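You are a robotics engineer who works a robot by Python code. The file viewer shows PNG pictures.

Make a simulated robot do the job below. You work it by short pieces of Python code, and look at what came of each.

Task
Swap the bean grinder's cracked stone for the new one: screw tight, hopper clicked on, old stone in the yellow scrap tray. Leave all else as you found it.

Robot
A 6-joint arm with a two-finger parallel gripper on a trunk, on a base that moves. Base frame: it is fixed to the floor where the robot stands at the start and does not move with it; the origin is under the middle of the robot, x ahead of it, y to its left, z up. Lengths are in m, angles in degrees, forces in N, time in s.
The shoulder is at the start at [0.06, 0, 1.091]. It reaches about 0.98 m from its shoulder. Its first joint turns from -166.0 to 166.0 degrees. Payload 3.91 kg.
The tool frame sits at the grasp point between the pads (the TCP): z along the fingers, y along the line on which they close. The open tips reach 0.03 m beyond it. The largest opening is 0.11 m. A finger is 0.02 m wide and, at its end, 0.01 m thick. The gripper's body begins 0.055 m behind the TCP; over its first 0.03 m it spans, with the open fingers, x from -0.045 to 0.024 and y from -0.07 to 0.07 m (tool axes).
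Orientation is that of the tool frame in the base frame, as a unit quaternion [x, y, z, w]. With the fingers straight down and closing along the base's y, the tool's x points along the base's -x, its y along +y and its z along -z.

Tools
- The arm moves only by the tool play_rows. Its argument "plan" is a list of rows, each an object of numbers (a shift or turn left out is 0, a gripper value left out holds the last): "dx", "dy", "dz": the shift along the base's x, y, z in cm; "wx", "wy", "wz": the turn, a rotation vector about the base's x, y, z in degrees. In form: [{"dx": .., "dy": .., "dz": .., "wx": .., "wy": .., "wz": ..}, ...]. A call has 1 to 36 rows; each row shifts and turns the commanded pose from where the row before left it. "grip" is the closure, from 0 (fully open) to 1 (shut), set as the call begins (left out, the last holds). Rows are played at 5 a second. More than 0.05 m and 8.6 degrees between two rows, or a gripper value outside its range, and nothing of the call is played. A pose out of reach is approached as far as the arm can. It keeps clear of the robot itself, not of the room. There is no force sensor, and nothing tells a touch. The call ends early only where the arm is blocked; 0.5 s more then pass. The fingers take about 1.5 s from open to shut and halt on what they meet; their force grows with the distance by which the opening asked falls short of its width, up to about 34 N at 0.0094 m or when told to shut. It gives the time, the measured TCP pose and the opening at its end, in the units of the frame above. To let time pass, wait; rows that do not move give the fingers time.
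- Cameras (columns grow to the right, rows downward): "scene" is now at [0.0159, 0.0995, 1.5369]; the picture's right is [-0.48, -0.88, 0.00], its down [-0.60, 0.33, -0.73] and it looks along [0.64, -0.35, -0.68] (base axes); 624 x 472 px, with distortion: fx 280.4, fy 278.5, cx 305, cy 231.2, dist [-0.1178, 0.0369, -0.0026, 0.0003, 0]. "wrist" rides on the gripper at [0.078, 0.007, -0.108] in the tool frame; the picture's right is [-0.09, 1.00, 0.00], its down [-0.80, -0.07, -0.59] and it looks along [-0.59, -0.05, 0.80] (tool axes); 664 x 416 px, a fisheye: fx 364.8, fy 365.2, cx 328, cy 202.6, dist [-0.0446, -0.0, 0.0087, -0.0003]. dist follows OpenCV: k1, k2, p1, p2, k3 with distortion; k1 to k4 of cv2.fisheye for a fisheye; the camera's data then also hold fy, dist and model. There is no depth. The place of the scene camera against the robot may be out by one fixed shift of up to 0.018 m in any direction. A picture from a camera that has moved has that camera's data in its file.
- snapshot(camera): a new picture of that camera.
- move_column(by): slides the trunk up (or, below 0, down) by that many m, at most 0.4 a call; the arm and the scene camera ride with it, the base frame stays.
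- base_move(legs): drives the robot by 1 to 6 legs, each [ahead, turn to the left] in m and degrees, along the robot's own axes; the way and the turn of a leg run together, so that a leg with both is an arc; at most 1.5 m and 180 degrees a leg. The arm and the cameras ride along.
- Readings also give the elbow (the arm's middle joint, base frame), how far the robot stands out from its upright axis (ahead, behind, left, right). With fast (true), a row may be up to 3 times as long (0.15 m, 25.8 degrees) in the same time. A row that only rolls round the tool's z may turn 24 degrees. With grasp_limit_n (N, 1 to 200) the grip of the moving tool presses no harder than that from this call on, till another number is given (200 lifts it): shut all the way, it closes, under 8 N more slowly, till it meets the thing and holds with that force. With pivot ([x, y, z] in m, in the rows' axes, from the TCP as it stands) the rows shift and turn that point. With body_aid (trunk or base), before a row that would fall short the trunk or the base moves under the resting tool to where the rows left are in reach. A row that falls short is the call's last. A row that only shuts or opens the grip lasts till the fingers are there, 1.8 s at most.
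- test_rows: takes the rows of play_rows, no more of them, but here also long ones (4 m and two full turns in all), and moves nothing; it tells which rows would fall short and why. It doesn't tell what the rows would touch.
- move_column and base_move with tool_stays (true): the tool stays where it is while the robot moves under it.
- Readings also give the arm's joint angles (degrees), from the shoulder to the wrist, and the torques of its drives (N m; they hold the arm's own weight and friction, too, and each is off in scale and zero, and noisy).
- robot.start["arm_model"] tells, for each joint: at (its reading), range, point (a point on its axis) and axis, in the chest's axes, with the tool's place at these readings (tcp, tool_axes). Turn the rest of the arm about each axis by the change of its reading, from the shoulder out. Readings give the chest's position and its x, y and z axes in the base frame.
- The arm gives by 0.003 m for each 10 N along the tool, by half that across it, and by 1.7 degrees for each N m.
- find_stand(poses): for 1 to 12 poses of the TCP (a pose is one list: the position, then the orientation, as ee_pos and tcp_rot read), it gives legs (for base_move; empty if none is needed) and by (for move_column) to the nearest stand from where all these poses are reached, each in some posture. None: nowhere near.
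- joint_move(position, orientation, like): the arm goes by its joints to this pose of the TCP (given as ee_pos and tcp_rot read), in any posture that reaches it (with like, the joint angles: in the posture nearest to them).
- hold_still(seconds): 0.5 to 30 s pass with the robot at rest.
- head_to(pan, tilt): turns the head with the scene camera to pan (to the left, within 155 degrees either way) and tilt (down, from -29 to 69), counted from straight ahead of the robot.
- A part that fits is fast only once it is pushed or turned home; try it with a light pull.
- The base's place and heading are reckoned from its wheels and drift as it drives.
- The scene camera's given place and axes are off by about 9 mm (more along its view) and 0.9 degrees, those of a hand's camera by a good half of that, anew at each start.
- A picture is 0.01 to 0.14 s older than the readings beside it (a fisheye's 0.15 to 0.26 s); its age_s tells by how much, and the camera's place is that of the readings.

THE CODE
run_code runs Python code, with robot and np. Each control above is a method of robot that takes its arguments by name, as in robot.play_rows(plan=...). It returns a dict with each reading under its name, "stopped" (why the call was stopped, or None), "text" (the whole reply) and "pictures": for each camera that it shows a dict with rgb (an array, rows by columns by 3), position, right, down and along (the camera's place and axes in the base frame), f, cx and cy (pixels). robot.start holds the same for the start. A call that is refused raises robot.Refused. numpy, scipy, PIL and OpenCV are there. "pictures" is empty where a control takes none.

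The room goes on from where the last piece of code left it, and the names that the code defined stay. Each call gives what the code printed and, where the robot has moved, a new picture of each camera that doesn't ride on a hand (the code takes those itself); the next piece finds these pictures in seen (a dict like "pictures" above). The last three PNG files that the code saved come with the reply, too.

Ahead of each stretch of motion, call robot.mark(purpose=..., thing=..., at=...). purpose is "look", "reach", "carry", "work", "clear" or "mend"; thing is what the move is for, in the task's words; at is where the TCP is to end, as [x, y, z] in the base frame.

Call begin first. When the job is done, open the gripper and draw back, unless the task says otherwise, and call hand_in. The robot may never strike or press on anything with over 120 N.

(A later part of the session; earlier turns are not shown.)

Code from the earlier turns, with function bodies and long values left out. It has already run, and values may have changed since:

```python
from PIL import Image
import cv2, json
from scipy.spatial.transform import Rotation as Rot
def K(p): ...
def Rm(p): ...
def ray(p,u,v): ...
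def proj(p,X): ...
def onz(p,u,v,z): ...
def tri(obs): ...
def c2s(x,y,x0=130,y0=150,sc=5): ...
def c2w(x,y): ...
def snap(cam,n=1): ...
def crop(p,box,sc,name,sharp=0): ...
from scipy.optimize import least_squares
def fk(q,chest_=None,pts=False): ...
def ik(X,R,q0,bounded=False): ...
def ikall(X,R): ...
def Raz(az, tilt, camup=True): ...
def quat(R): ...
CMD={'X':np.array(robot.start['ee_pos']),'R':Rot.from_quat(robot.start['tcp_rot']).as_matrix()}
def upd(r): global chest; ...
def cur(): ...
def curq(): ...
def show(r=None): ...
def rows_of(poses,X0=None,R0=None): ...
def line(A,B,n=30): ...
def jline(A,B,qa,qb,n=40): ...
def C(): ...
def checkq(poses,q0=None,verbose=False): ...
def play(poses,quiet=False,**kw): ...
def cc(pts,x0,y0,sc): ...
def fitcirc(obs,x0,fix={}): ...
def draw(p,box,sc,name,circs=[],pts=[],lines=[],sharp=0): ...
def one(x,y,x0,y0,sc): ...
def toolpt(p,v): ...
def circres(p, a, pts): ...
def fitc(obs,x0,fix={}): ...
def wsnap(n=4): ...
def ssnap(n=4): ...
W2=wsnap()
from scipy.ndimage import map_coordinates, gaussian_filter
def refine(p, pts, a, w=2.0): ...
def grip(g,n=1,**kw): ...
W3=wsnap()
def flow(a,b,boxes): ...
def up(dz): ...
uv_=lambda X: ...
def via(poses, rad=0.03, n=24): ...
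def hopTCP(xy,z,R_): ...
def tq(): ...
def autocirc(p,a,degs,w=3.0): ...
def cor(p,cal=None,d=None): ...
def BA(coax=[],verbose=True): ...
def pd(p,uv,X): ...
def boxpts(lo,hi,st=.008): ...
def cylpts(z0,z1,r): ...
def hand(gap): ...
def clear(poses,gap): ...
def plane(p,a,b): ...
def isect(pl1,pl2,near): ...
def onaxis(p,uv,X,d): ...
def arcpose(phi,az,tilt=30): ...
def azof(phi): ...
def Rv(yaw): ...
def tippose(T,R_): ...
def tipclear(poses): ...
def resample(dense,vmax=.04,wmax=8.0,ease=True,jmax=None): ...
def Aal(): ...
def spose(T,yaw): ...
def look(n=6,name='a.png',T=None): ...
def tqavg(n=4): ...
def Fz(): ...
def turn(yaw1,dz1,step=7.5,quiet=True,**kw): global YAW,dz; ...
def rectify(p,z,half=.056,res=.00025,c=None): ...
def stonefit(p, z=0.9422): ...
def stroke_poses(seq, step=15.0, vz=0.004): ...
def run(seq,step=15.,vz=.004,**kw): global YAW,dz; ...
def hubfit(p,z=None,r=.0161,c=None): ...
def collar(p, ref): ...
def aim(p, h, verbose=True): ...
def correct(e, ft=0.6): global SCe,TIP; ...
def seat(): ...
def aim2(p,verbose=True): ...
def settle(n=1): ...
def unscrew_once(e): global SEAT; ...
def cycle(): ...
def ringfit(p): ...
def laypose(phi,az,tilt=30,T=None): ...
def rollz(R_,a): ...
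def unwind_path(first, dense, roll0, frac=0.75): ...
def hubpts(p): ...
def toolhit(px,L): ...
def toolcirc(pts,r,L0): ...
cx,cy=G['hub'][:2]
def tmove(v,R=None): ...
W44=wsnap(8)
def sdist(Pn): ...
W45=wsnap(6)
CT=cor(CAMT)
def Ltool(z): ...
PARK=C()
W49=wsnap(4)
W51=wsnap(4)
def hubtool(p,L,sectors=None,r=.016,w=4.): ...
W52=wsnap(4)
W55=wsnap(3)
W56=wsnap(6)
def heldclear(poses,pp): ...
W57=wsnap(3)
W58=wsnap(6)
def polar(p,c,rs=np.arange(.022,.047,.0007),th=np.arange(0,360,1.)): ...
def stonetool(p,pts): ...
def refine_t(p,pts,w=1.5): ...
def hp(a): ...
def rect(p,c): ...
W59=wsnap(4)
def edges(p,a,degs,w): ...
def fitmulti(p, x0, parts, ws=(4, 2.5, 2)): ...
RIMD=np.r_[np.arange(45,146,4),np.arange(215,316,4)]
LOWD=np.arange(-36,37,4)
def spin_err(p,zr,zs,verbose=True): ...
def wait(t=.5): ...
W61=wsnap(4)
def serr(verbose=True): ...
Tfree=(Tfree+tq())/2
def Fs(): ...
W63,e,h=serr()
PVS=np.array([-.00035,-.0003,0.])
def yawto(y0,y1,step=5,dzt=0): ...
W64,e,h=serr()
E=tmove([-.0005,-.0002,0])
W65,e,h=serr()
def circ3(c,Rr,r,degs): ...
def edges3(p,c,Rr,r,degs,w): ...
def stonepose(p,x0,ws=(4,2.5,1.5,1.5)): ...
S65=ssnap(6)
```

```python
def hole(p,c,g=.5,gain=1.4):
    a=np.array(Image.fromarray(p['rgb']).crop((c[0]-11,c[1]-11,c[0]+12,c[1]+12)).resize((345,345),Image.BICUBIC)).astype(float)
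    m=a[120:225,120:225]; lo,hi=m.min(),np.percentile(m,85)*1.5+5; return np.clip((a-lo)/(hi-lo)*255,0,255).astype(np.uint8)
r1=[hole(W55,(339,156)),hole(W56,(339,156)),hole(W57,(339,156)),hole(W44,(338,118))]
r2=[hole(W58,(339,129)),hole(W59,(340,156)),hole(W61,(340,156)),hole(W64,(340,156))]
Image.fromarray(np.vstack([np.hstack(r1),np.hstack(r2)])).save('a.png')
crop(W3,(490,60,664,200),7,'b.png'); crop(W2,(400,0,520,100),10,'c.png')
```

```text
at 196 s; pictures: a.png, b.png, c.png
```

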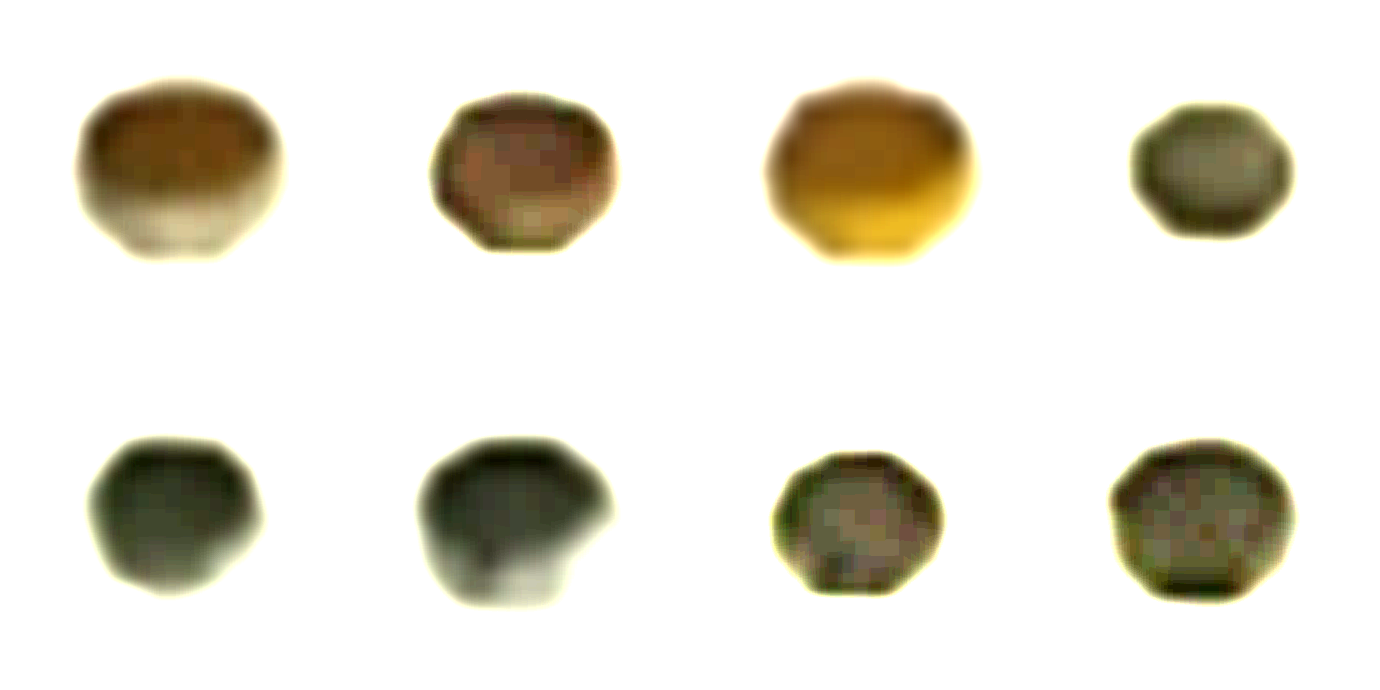

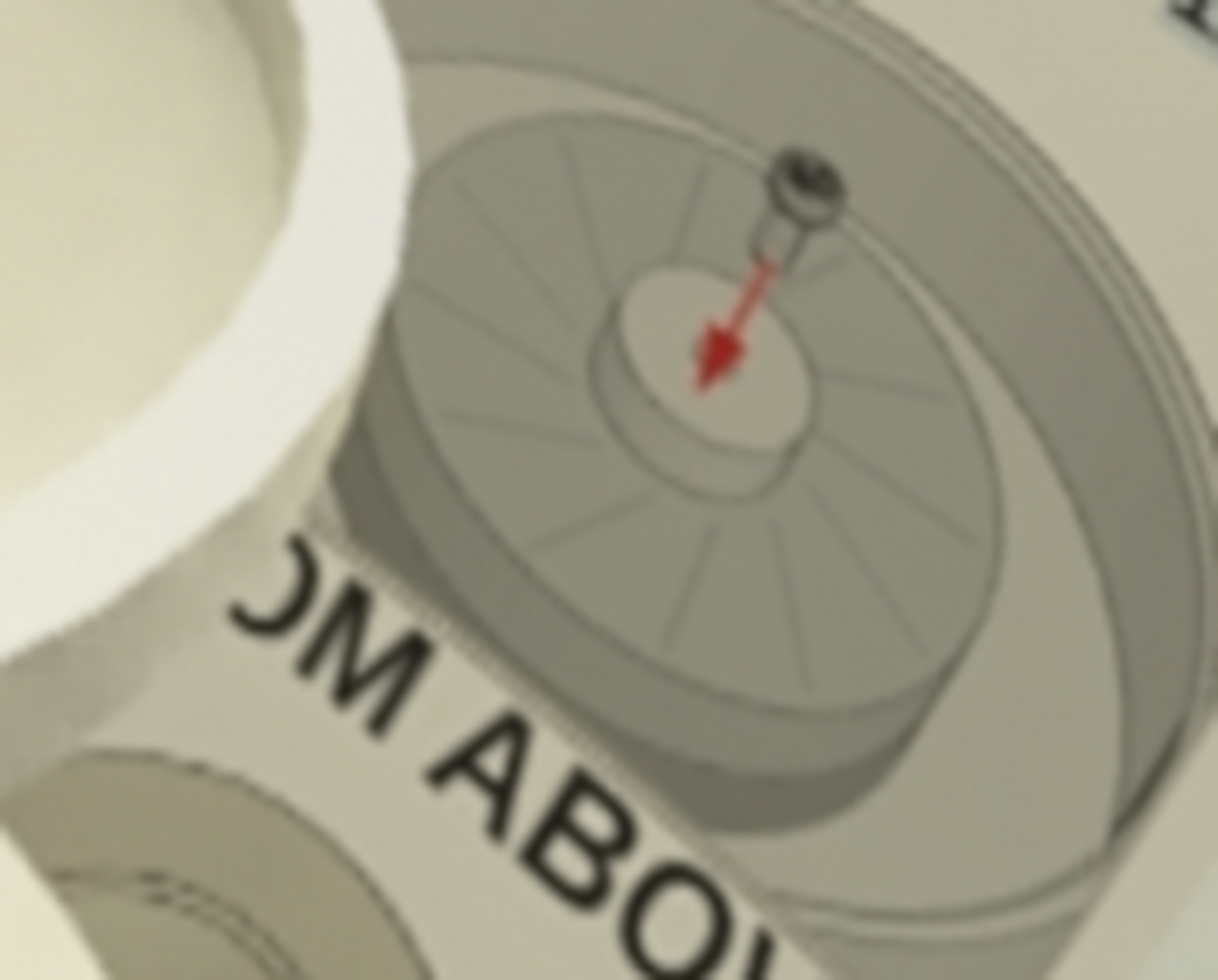

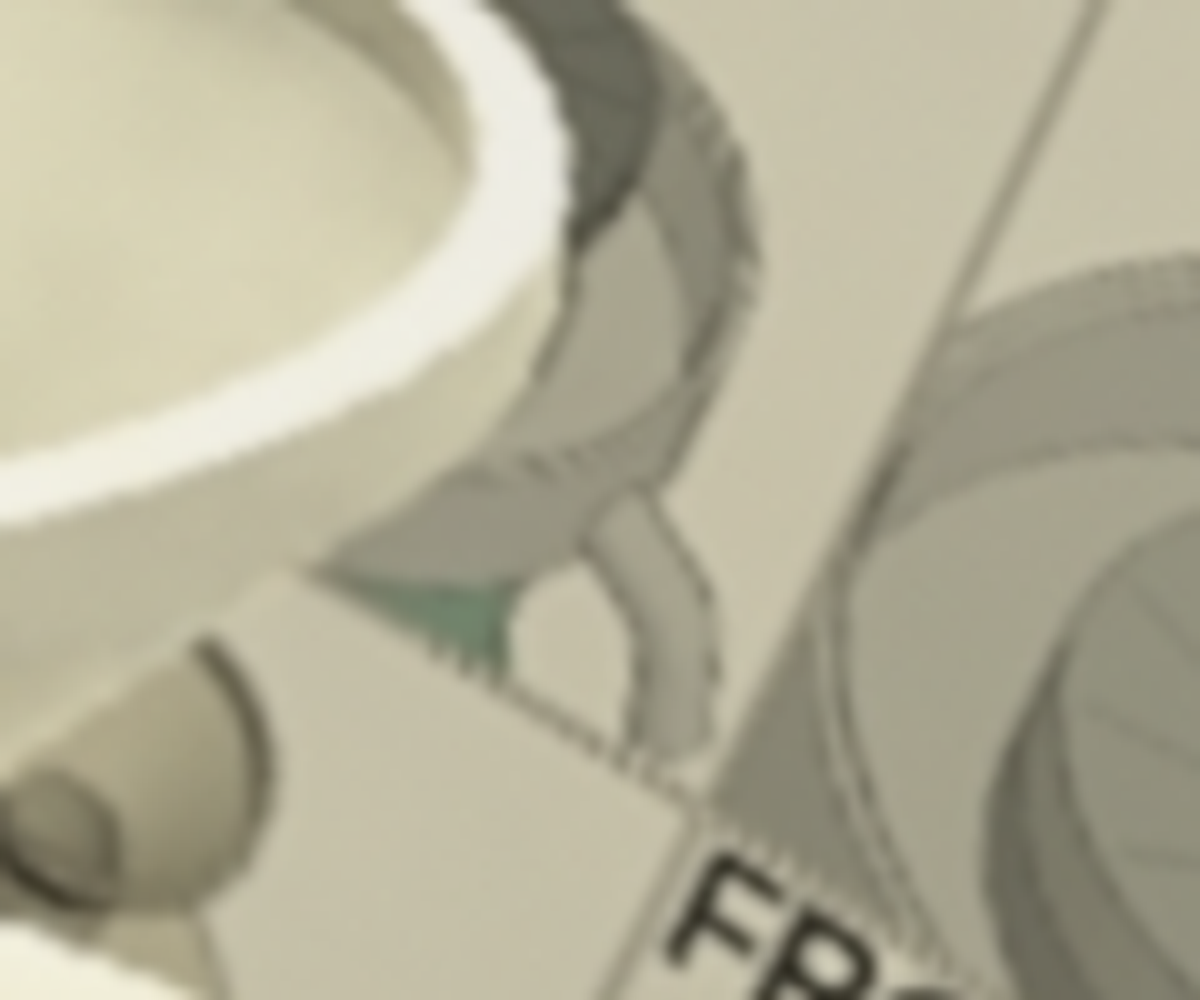

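```python
def force(tfree):
    q=curq(); X,R,Pj=fk(q,pts=True); tip=X+R[:,2]*.048; J=[]
    for k in range(6):
        d=q.copy(); d[k]+=.01; X2,R2=fk(d); J.append((X2+R2[:,2]*.048-tip)/np.radians(.01))
    J=np.array(J); w=1/np.array([.35,.45,.3,.08,.1,.04]); return np.round(-np.linalg.lstsq(J*w[:,None],(tq()-tfree)*w,rcond=None)[0],1)
Tfree=np.array([-.35,-24.75,-7.8,.03,-.14,.06]); print(force(Tfree))
SP,_=stonepose(W65,[0,0,.0343,0,.08])
def stonegeo(SP):
    Rr=Rot.from_rotvec([SP[3],SP[4],0]).as_matrix(); return SP[:3]+Rr[:,2]*.014,Rr
def stonecmd(Bw,yaw,SP):
    b,Rr=stonegeo(SP); R_=Rv(yaw)@Rr.T; return (np.array(Bw)-R_@b,R_)
def spindle_tool(p,g0):
    # g0: guess of the rim's centre in the tool frame
    ax=CMD['R'].T@np.array([0,0,-1.]); w_=np.cross([0,0,1.],ax); Rr=Rot.from_rotvec(w_).as_matrix()
    parts=[(0,.0878,RIMD.astype(float)),(.027,.0493,LOWD.astype(float))]; best=None
    for dx in (-.002,0,.002):
        x=np.array(g0,float)+[dx,0,0]
        for w in (3,2,1.5):
            E_=[edges3(p,x+ax*d+np.array([.0004*(d>0),0,0]),Rr,r,dg,w) for d,r,dg in parts]
            f=lambda v:np.concatenate([((proj(CT,circ3(v+ax*d+np.array([.0004*(d>0),0,0]),Rr,r,dg))-e)*n).sum(1) for (d,r,dg),(e,n) in zip(parts,E_)])
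            s=least_squares(f,x,x_scale=.002,loss='cauchy',f_scale=.3); x=s.x
        if best is None or s.cost<best[0]: best=(s.cost,x,np.median(np.abs(s.fun)))
    return best[1],round(float(best[2]),2),Rr
Rsave=CMD['R'].copy(); CMD['R']=Rv(100)
for n,p,g0,sp in [('51',W51,[0,0,.06],[0,0,.0612,0,0]),('52',W52,[.001,0,.029],[0,0,.0303,0,0]),('61',W61,[.002,.002,.058],[0,0,.0343,0,0]),('63',W63,[0,0,.051],[0,0,.0343,0,0]),('64',W64,[-.001,0,.051],[0,0,.0343,0,-.03]),('65',W65,[.002,0,.051],[0,0,.0343,0,.08])]:
    c,m,_=spindle_tool(p,g0); s_,_=stonepose(p,sp); b,_=stonegeo(s_); print(n,np.round(c*1000,2),m,'bottom',np.round(b*1000,2),'diff',np.round((c-b)*1000,2))
CMD['R']=Rsave
```

```text
[ 0.1 -1.   9. ]
51 [-1.2 -0.5 60.4] 0.13 bottom [-0.48 -0.69 75.48] diff [ -0.71   0.18 -15.09]
52 [ 1.62  0.53 28.92] 0.22 bottom [ 2.12 -0.39 44.51] diff [ -0.5    0.92 -15.59]
61 [ 1.48  1.76 57.83] 0.11 bottom [-0.51 -0.41 48.55] diff [1.99 2.18 9.28]
63 [-2.08 -1.46 50.48] 0.12 bottom [-0.56 -0.39 48.57] diff [-1.52 -1.07  1.91]
64 [-1.88 -0.13 51.69] 0.2 bottom [-1.07 -0.43 48.6 ] diff [-0.81  0.3   3.08]
65 [ 1.39 -2.65 52.01] 0.13 bottom [ 1.13 -0.94 48.4 ] diff [ 0.26 -1.7   3.61]
at 196 s; pictures: none, as the robot has not moved
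```

```python
REFD=np.array([-.00065,.0003]); YST=144.
b,_=stonegeo(SP); Bw=CMD['X']+CMD['R']@b
def smeas(g0=None,draw_=False):
    global SP
    w=wsnap(3); SP,rms=stonepose(w,SP); b,_=stonegeo(SP)
    if g0 is None: g0=b+CMD['R'].T@np.array([0,0,-(Bw[2]-ZC)])+[0,0,.0025]
    best=None
    for dy in (0,-.002,.002):
        c,m,Rr=spindle_tool(w,g0+np.array([0,dy,0]))
        if best is None or m<best[1]: best=(c,m,Rr)
    c,m,Rr=best; d=Rr.T@(c-b); e=Rr@np.r_[d[:2]-REFD,0]
    print('tilt',np.round(np.degrees(SP[3:]),1),'fit',rms,m,'err mm',np.round((d[:2]-REFD)*1000,2),'gap',round(d[2]*1000-2.3,1),'force',force(Tfree))
    if draw_:
        crop(w,(140,0,560,260),3,'a.png'); a=np.array(Image.open('a.png')).copy(); dg=np.arange(0,360,3.)
        for pts in (circ3(c,Rr,.0878,dg),circ3(c+Rr[:,2]*.027,Rr,.0493,dg),circ3(SP[:3],stonegeo(SP)[1],.0493,dg)):
            for u in (proj(CT,pts)-[140,0]+.5)*3-.5: cv2.circle(a,(int(u[0]),int(u[1])),1,(255,0,0),-1)
        Image.fromarray(a).save('a.png')
    return CMD['R']@e,d[2]-.0023
ZC=Bw[2]+.0045
def sgo(Bw_,yaw=None,n=2):
    global Bw,YST
    Bw=np.array(Bw_); YST=YST if yaw is None else yaw
    E=stonecmd(Bw,YST,SP); P=resample(line(C(),E),vmax=.003,wmax=5,ease=False); return play(P+[E]*(n-1),quiet=True)
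robot.mark(purpose='mend',thing='new stone',at=[cx,cy,.976])
r=play([up(.003),up(.006)],quiet=True)
sgo(Bw+[0,0,.0075]+CMD['R']@np.array([.0005,-.001,0]),n=3)
e,gap=smeas(draw_=True)
```

```text
tilt [1.4 4.3] fit 0.37 0.19 err mm [-0.49 -1.56] gap 4.0 force [-0.5 -0.2  1.3]
at 198 s; pictures: scene, a.png
```

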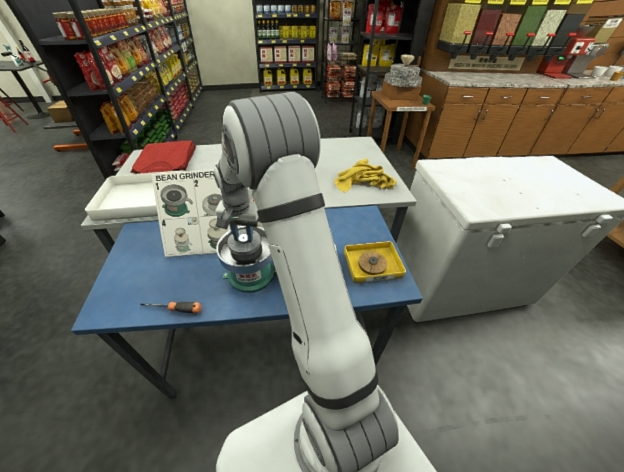

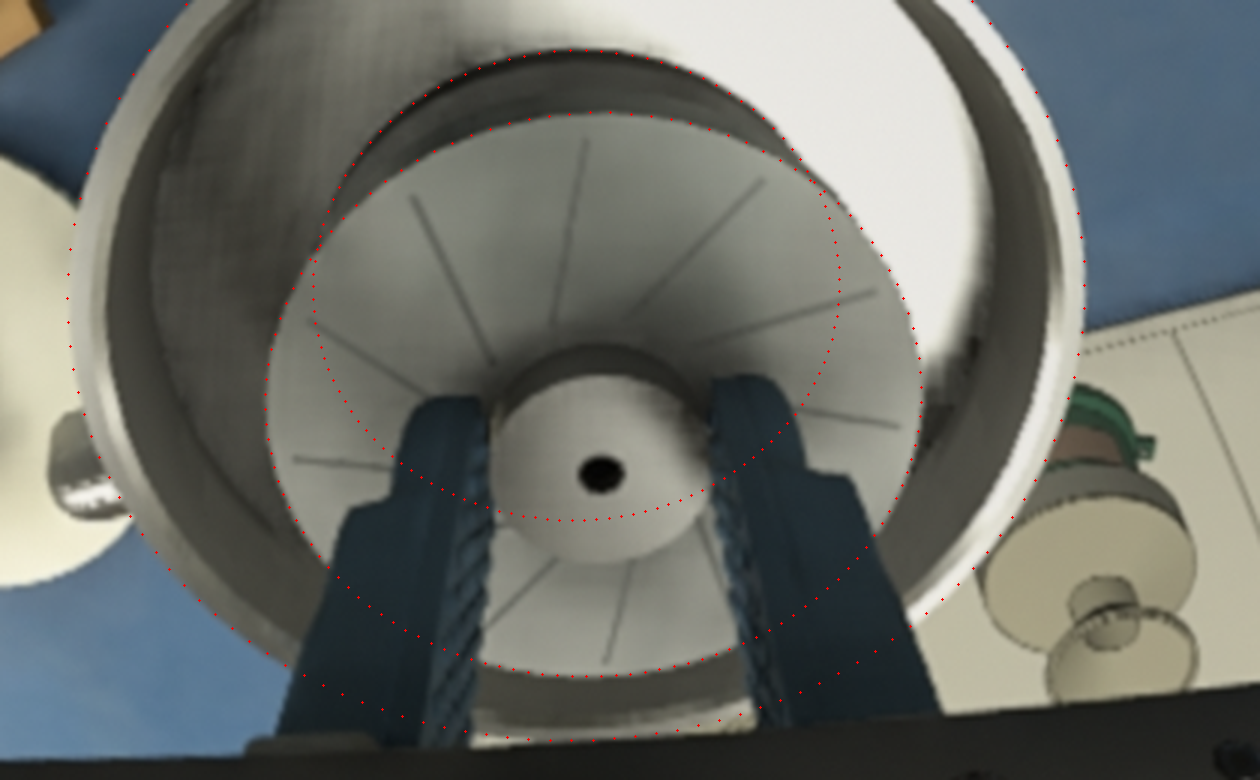

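```python
ZC=Bw[2]-gap
robot.mark(purpose='work',thing='new stone',at=[cx,cy,.976])
sgo(Bw+e+[0,0,-.0025],n=3); e,gap=smeas()
if np.linalg.norm(e)>.0006:
    sgo(Bw+e*.9,n=3); e,gap=smeas()
sgo(Bw+e*.8+[0,0,-gap-.002],n=3); e,gap=smeas(draw_=True)
```

```text
tilt [1.3 4.3] fit 0.41 0.17 err mm [0.2 0.3] gap 1.8 force [-0.6 -0.2  2.9]
tilt [1.4 4.6] fit 0.42 0.13 err mm [ 0.55 -0.14] gap 1.2 force [ 0.8 -0.7 10.6]
at 200 s; pictures: scene, a.png
```

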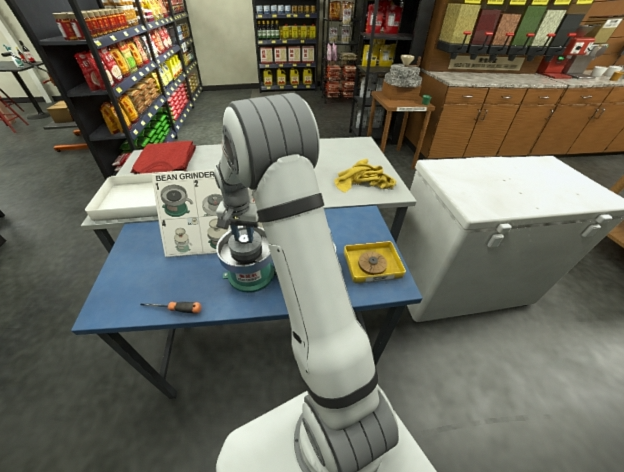

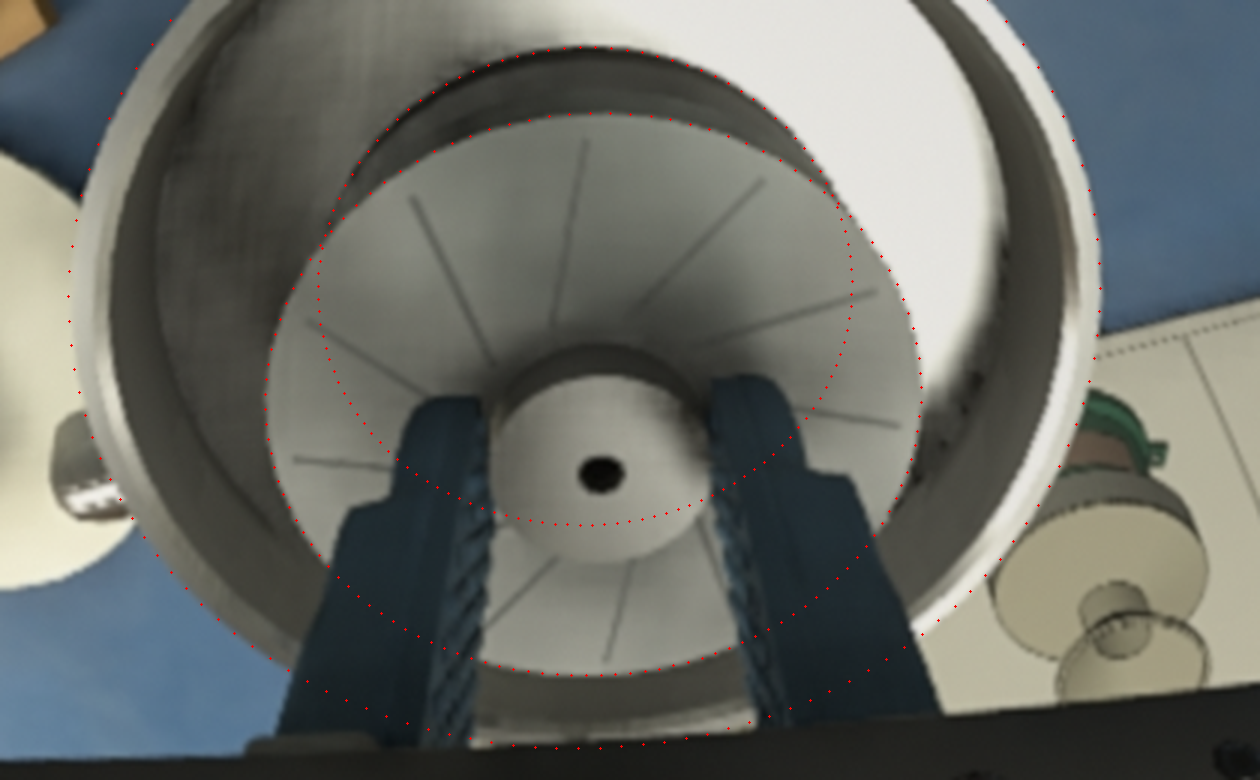

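```python
ZC=Bw[2]+.0045
sgo(Bw+[0,0,.007],n=1)
sgo(Bw,174.,n=3); e,gap=smeas(draw_=True)
for i in range(2):
    if np.linalg.norm(e)>.0005:
        sgo(Bw+e*.9,n=3); e,gap=smeas(draw_=True)
```

```text
tilt [1.5 4.4] fit 0.39 0.15 err mm [-0.11  0.77] gap 4.2 force [-0.9 -0.4  1.4]
tilt [1.5 4.3] fit 0.39 0.13 err mm [ 0.29 -0.73] gap 3.6 force [-0.8 -0.1  1.8]
tilt [1.5 4.4] fit 0.4 0.16 err mm [0.08 0.38] gap 4.3 force [-0.8  0.1  1.2]
at 205 s; pictures: scene, a.png
```

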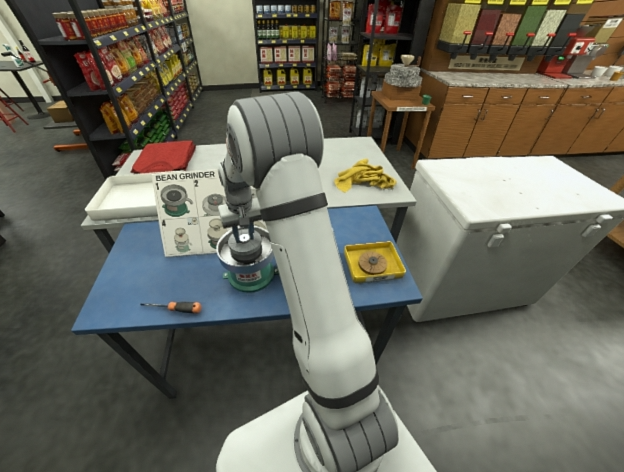

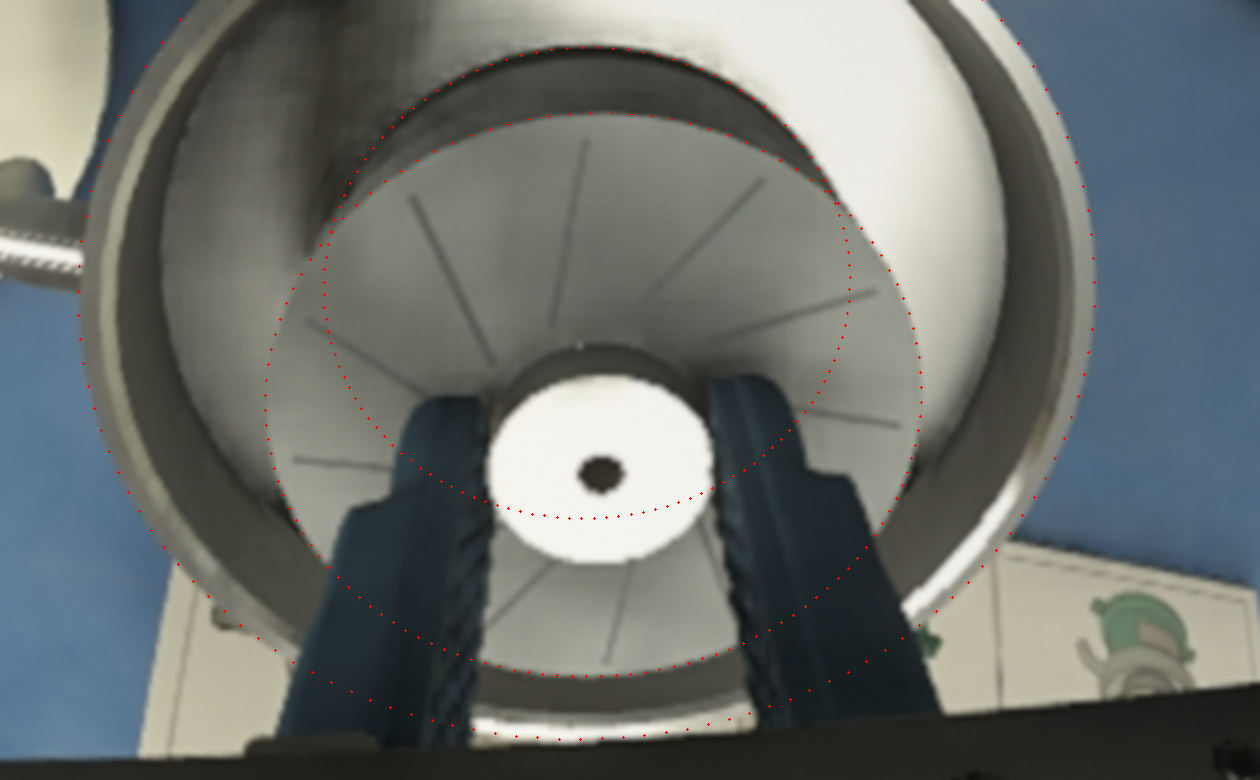

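```python
sgo(Bw+e*.4+[0,0,-.0055],n=3); e,gap=smeas(draw_=True)
```

```text
tilt [1.6 4.3] fit 0.4 0.12 err mm [-0.5   0.21] gap -1.3 force [-0.5  1.1  2.6]
at 206 s; pictures: scene, a.png
```

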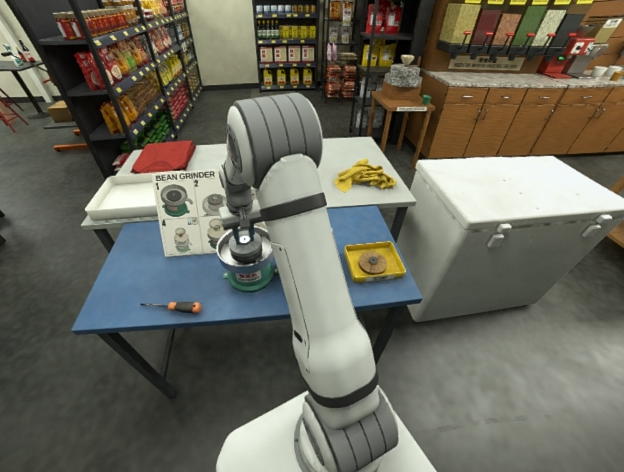

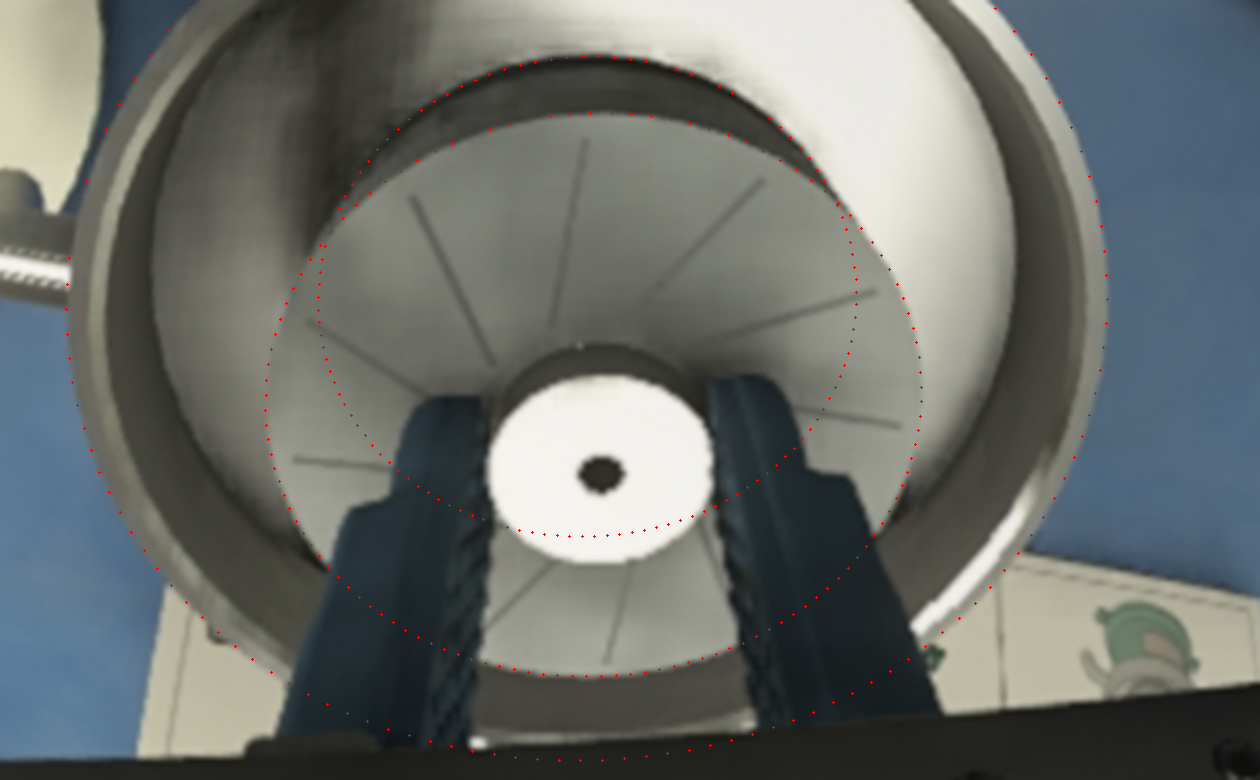

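```python
ZC=Bw[2]-gap
sgo(Bw+e*.3+[0,0,-.008],n=2); e,gap=smeas()
if force(Tfree)[2]<8:
    sgo(Bw+[0,0,-(gap+.0176)-.003],n=3); e,gap=smeas(draw_=True)
```

```text
tilt [1.4 4.4] fit 0.46 0.16 err mm [-0.6  -0.09] gap -8.4 force [-0.2 -0.   0.8]
tilt [1.6 4.2] fit 0.42 0.17 err mm [-0.16  0.48] gap -18.5 force [-1.8  0.8 12.8]
at 208 s; pictures: scene, a.png
```

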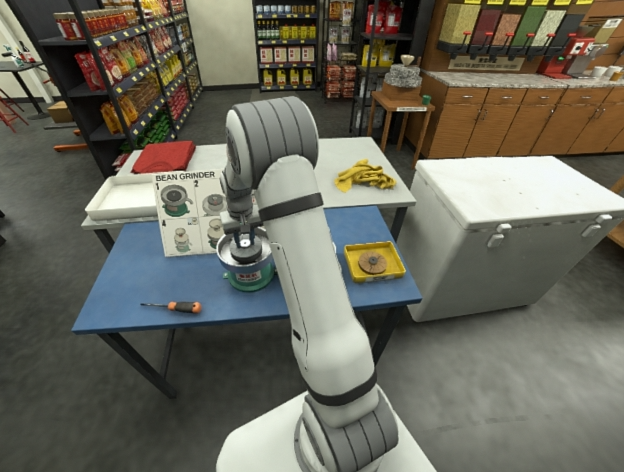

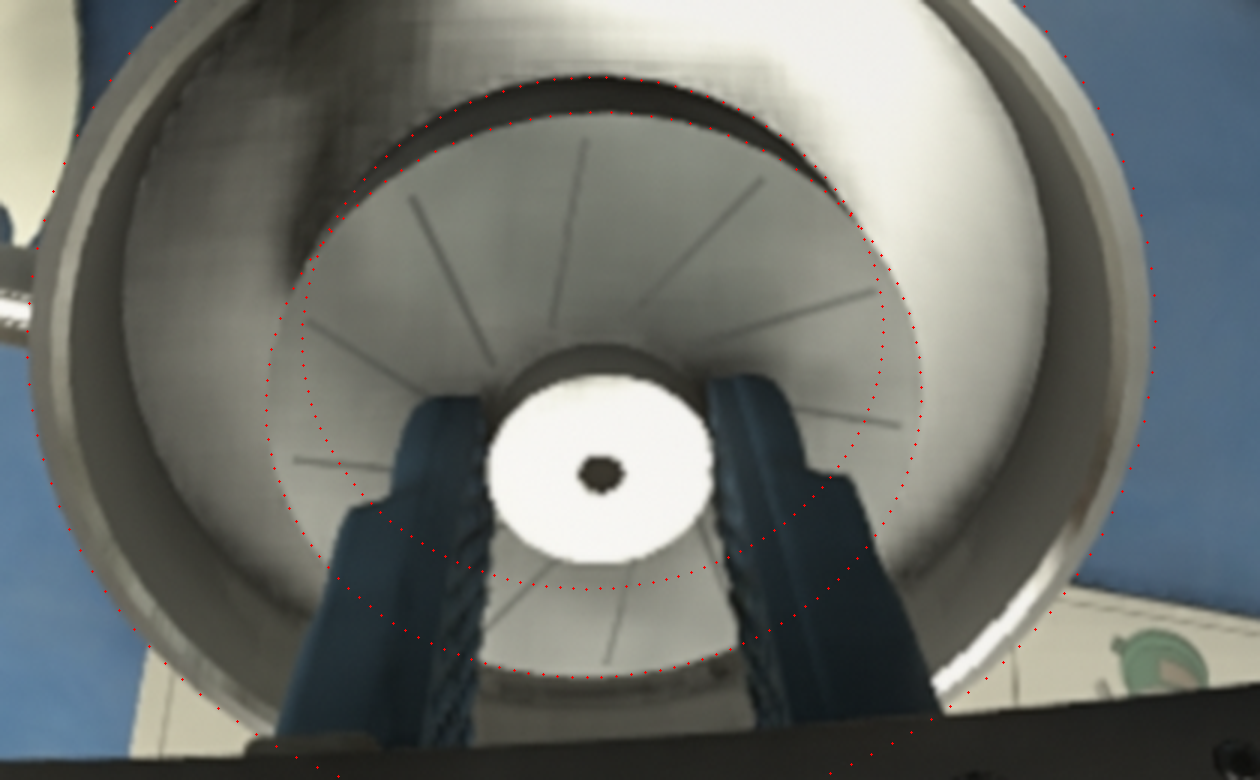

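```python
robot.mark(purpose='clear',thing='new stone',at=(CMD['X']+[0,0,.04]).tolist())
r=play([up(.002)],quiet=True); grip(.58)
E=(PARK[0]+[0,0,.02],PARK[1])
P=resample(via([C(),(CMD['X']+[0,0,.045],Rv(168)),(np.array([PARK[0][0],PARK[0][1]-.006,1.02]),Rv(104)),E],[.025,.075]),vmax=.04); checkq(P); clear(P,.046)
r=play(P[:3],quiet=True); W66=wsnap(3); crop(W66,(140,0,560,260),3,'b.png')
robot.mark(purpose='reach',thing='screw',at=(PARK[0]+[0,0,.003]).tolist())
r=play(P[3:]+[E],grip=.8)
W67=wsnap(6); S67=ssnap(4)
draw({**CT,'rgb':W67['rgb']},(290,70,390,180),10,'a.png',pts=[[0,0,Ltool(.8105)],[0,0,Ltool(.8155)]])
crop(S67,(212,220,292,295),14,'c.png',.5)
```

```text
t 209.3 stop None X [ 0.6173 -0.0279  0.9719] err mm [-0.9  1.  -1.4] rot err [-0.07 -0.35  0.03] gap 0.0459 
  q [3.3, 32.8, 0.0, 101.1, 1.7, 41.4, 1.5] tq [-0.51, -21.83, 0.4, -6.93, -0.02, -0.22, 0.12] chest z 1.0917
n 14 joint margin 22.3 ik err 0.0 max step [1.9 5.1 3.5 0.9 6.1 7. ] end [ 16.3  35.1 124.6  -0.   20.4  63.7]
{'table': (0.0299, 'fing', 13), 'grinder': (0.0101, 'fing', 0), 'hopper': (0.052, 'palm', 13), 'card': (0.1631, 'fing', 0), 'spout': (0.0362, 'palm', 13)}
t 213.1 stop None X [ 0.4701 -0.1202  0.8579] err mm [ 1.4 -0.9 -1. ] rot err [-0.24 -0.1  -0.02] gap 0.022 
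  q [16.2, 35.1, 0.0, 124.3, -0.6, 20.5, 64.4] tq [-0.5, -20.83, 0.35, -3.64, 0.03, -0.19, 0.06] chest z 1.0917
at 213 s; pictures: scene, b.png, a.png, c.png
```

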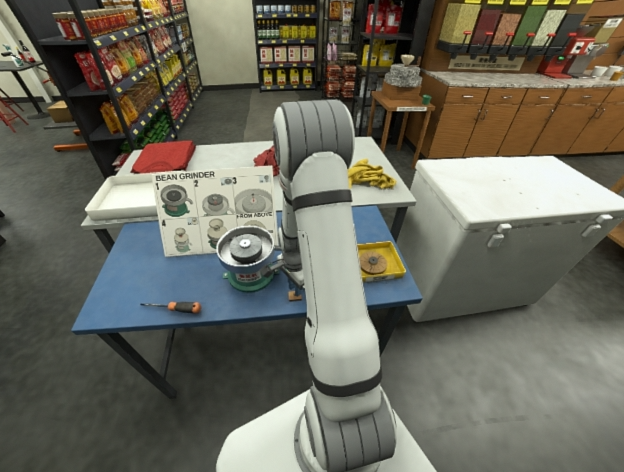

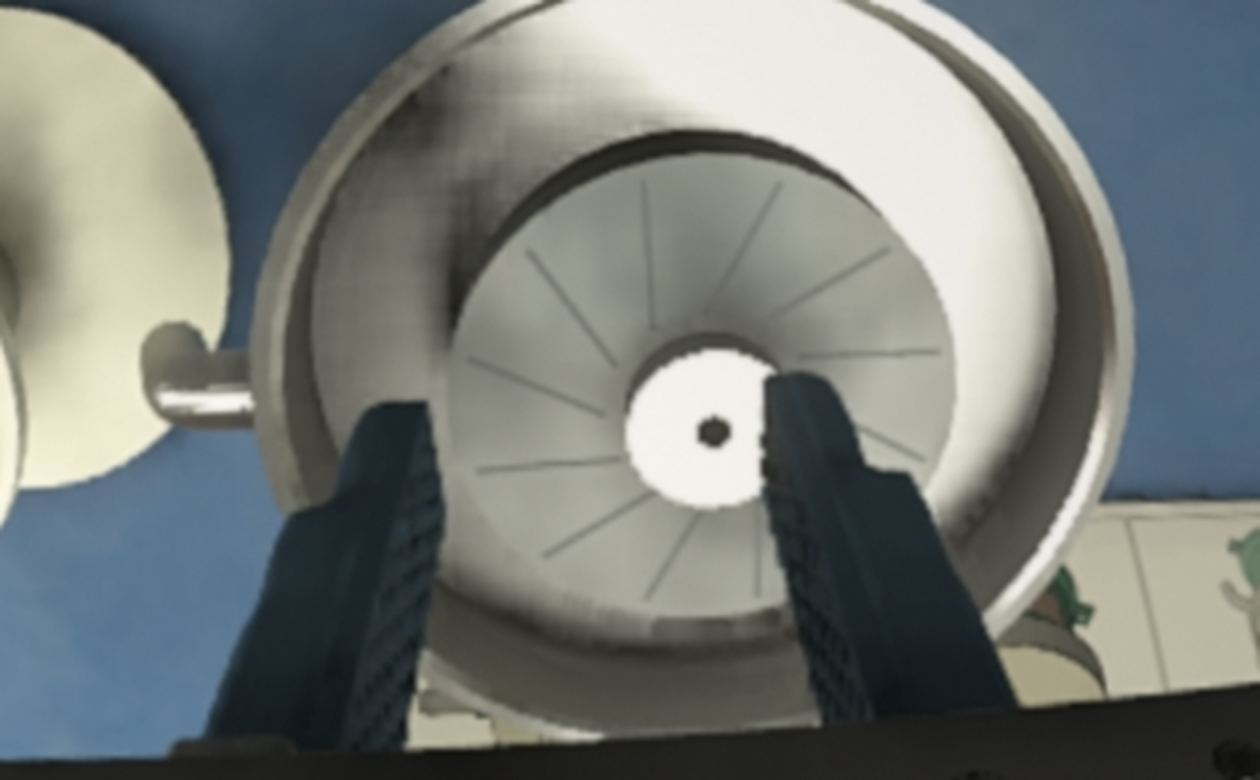

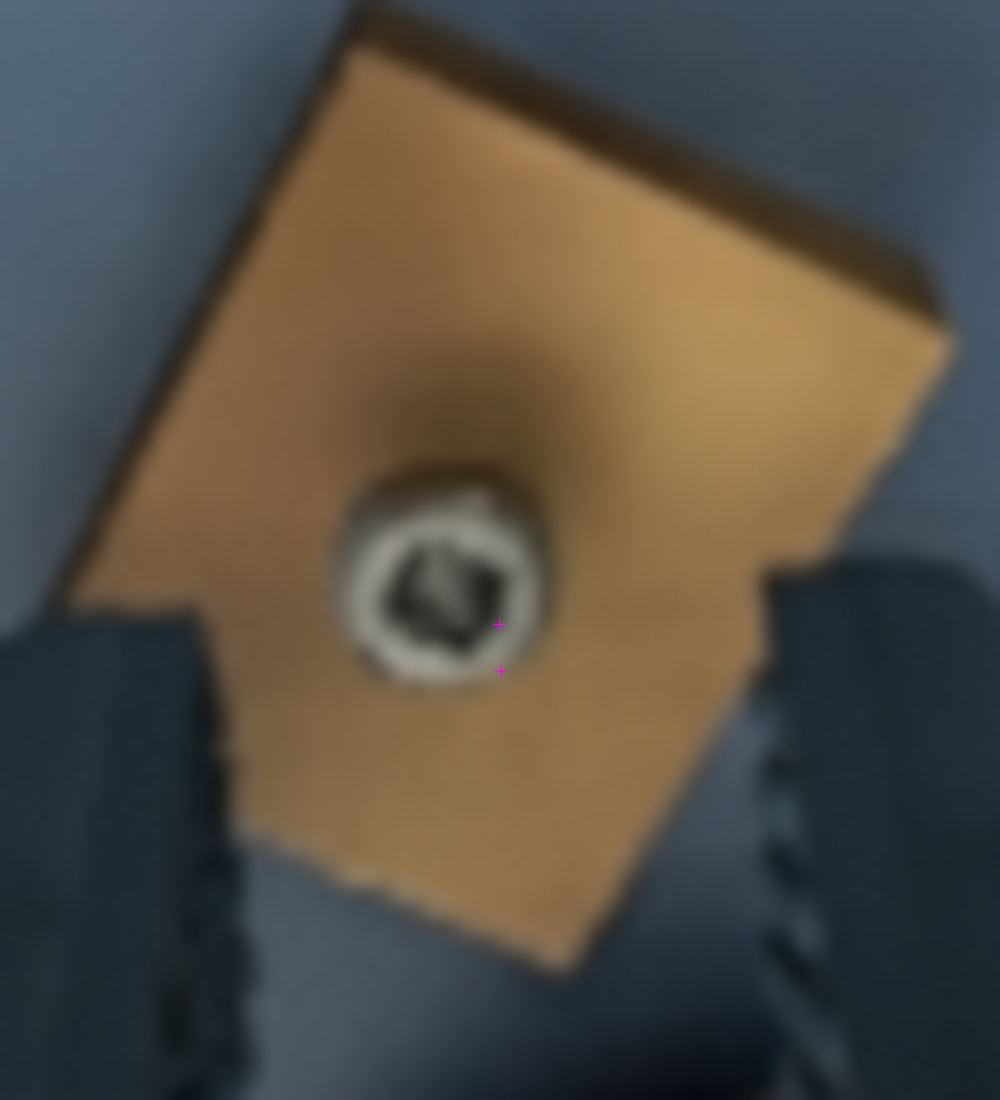

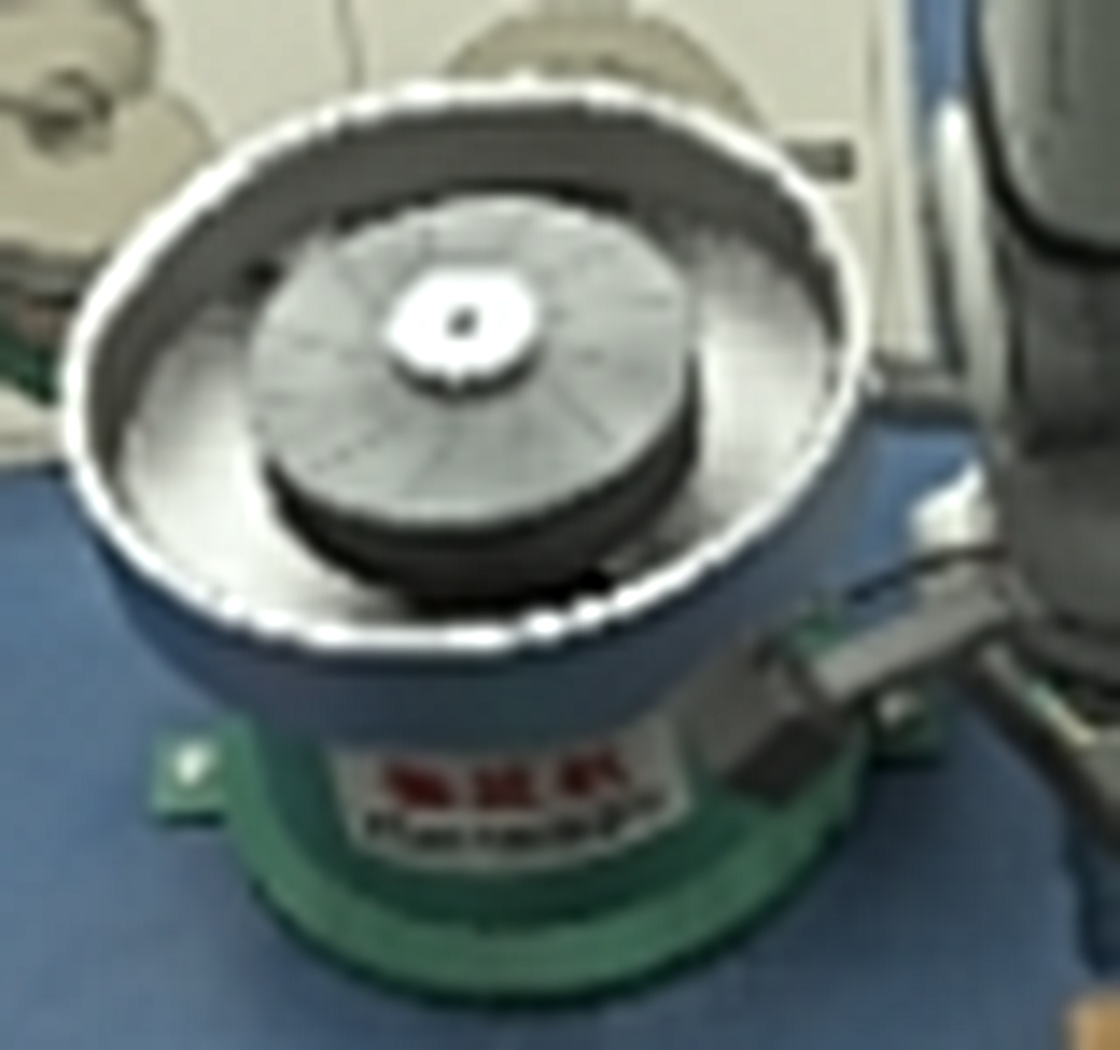

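```python
hd=toolhit(one(445,597,290,70,10),Ltool(.816)); print(hd)
E=tmove([hd[0]-.0005,hd[1]+.0003,CMD['X'][2]-.8424]); r=play(resample(line(C(),E),vmax=.006)+[E])
W68=wsnap(3); T1=tq()
Image.fromarray(np.hstack([np.array(Image.fromarray(w['rgb']).crop((295,95,385,205)).resize((720,880),Image.LANCZOS)) for w in (W49,W68)])).save('a.png')
```

```text
[ 0.0042 -0.0023  0.0424]
t 214.4 stop None X [ 0.4668 -0.1165  0.843 ] err mm [ 0.7 -0.5  0.6] rot err [-0.4  -0.12 -0.02] gap 0.022 
  q [15.8, 37.1, 0.0, 124.8, -0.7, 17.9, 64.9] tq [-0.64, -20.32, 0.36, -3.5, 0.08, -0.13, 0.09] chest z 1.0917
at 214 s; pictures: scene, a.png
```

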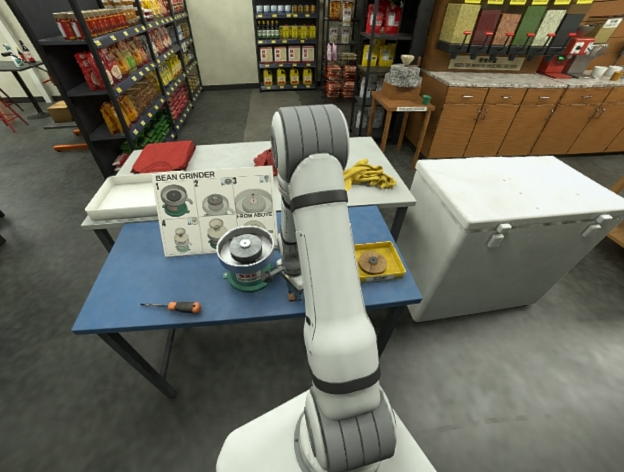

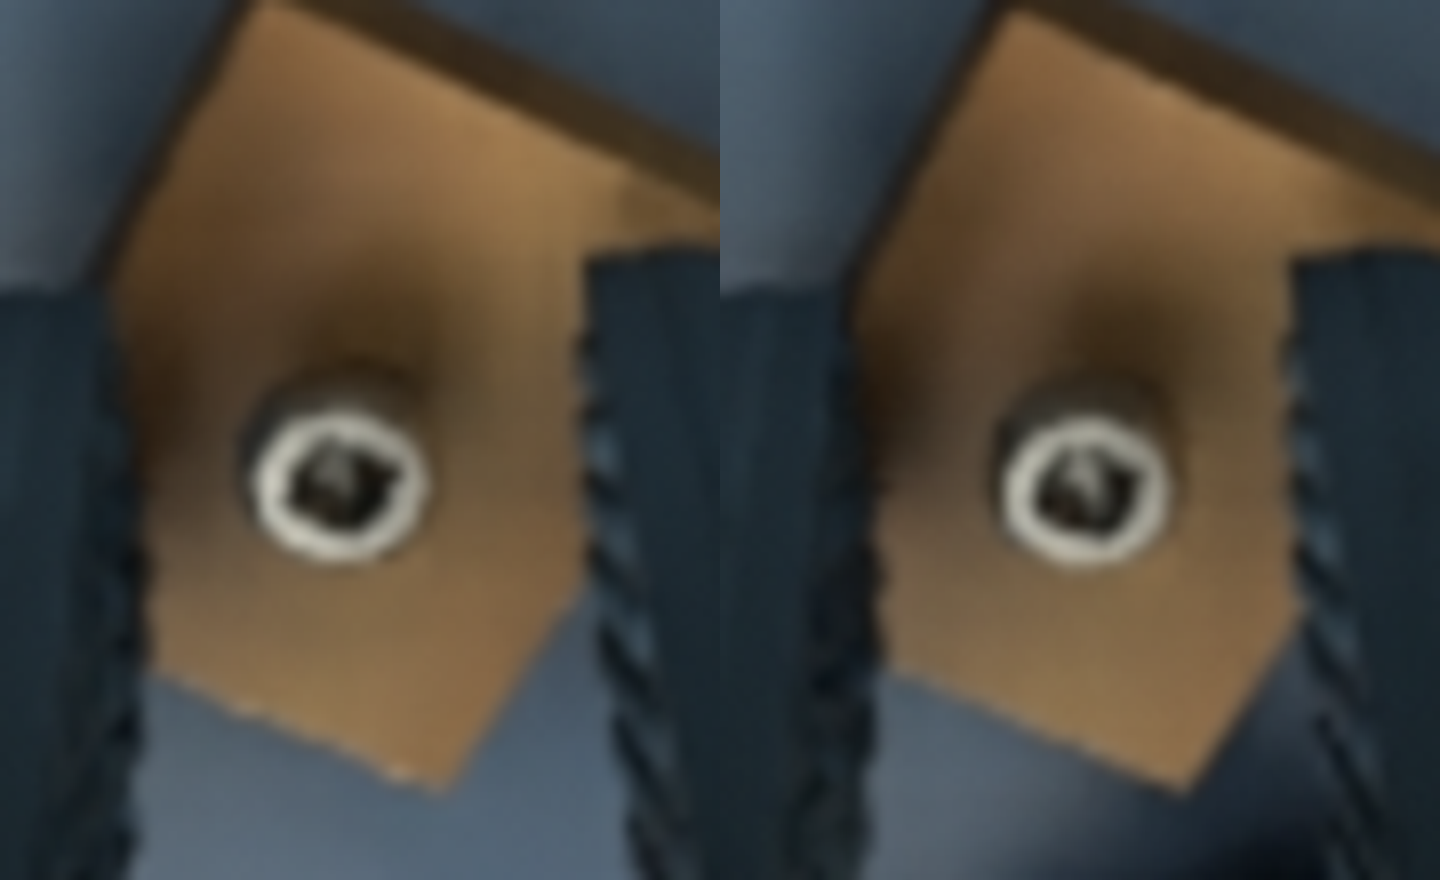

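```python
r=play([tmove([0,.0003,.001])],quiet=True)
grip(1.0,grasp_limit_n=8.0)
robot.mark(purpose='carry',thing='screw',at=[cx,cy,.986])
r=play(resample(line(C(),up(.022)),vmax=.008))
W69=wsnap(6)
Image.fromarray(np.hstack([np.array(Image.fromarray(w['rgb']).crop((305,100,375,180)).resize((700,800),Image.LANCZOS)) for w in (W45,W69)])).save('a.png')
```

```text
t 216.2 stop None X [ 0.4659 -0.1142  0.8418] err mm [-0.5  1.7  0.4] rot err [-0.31 -0.19 -0.02] gap 0.0101 
  q [15.6, 37.2, 0.0, 125.0, -0.9, 17.6, 65.2] tq [-0.88, -19.72, 0.33, -1.63, -0.01, 0.32, 0.13] chest z 1.0917
t 217.5 stop None X [ 0.4647 -0.115   0.8628] err mm [-1.7  0.9 -0.6] rot err [-0.4  -0.12 -0.02] gap 0.01 
  q [15.7, 34.1, 0.0, 125.2, -0.6, 20.7, 64.9] tq [-0.08, -19.68, 0.23, -3.85, 0.04, -0.02, 0.06] chest z 1.0917
at 218 s; pictures: scene, a.png
```

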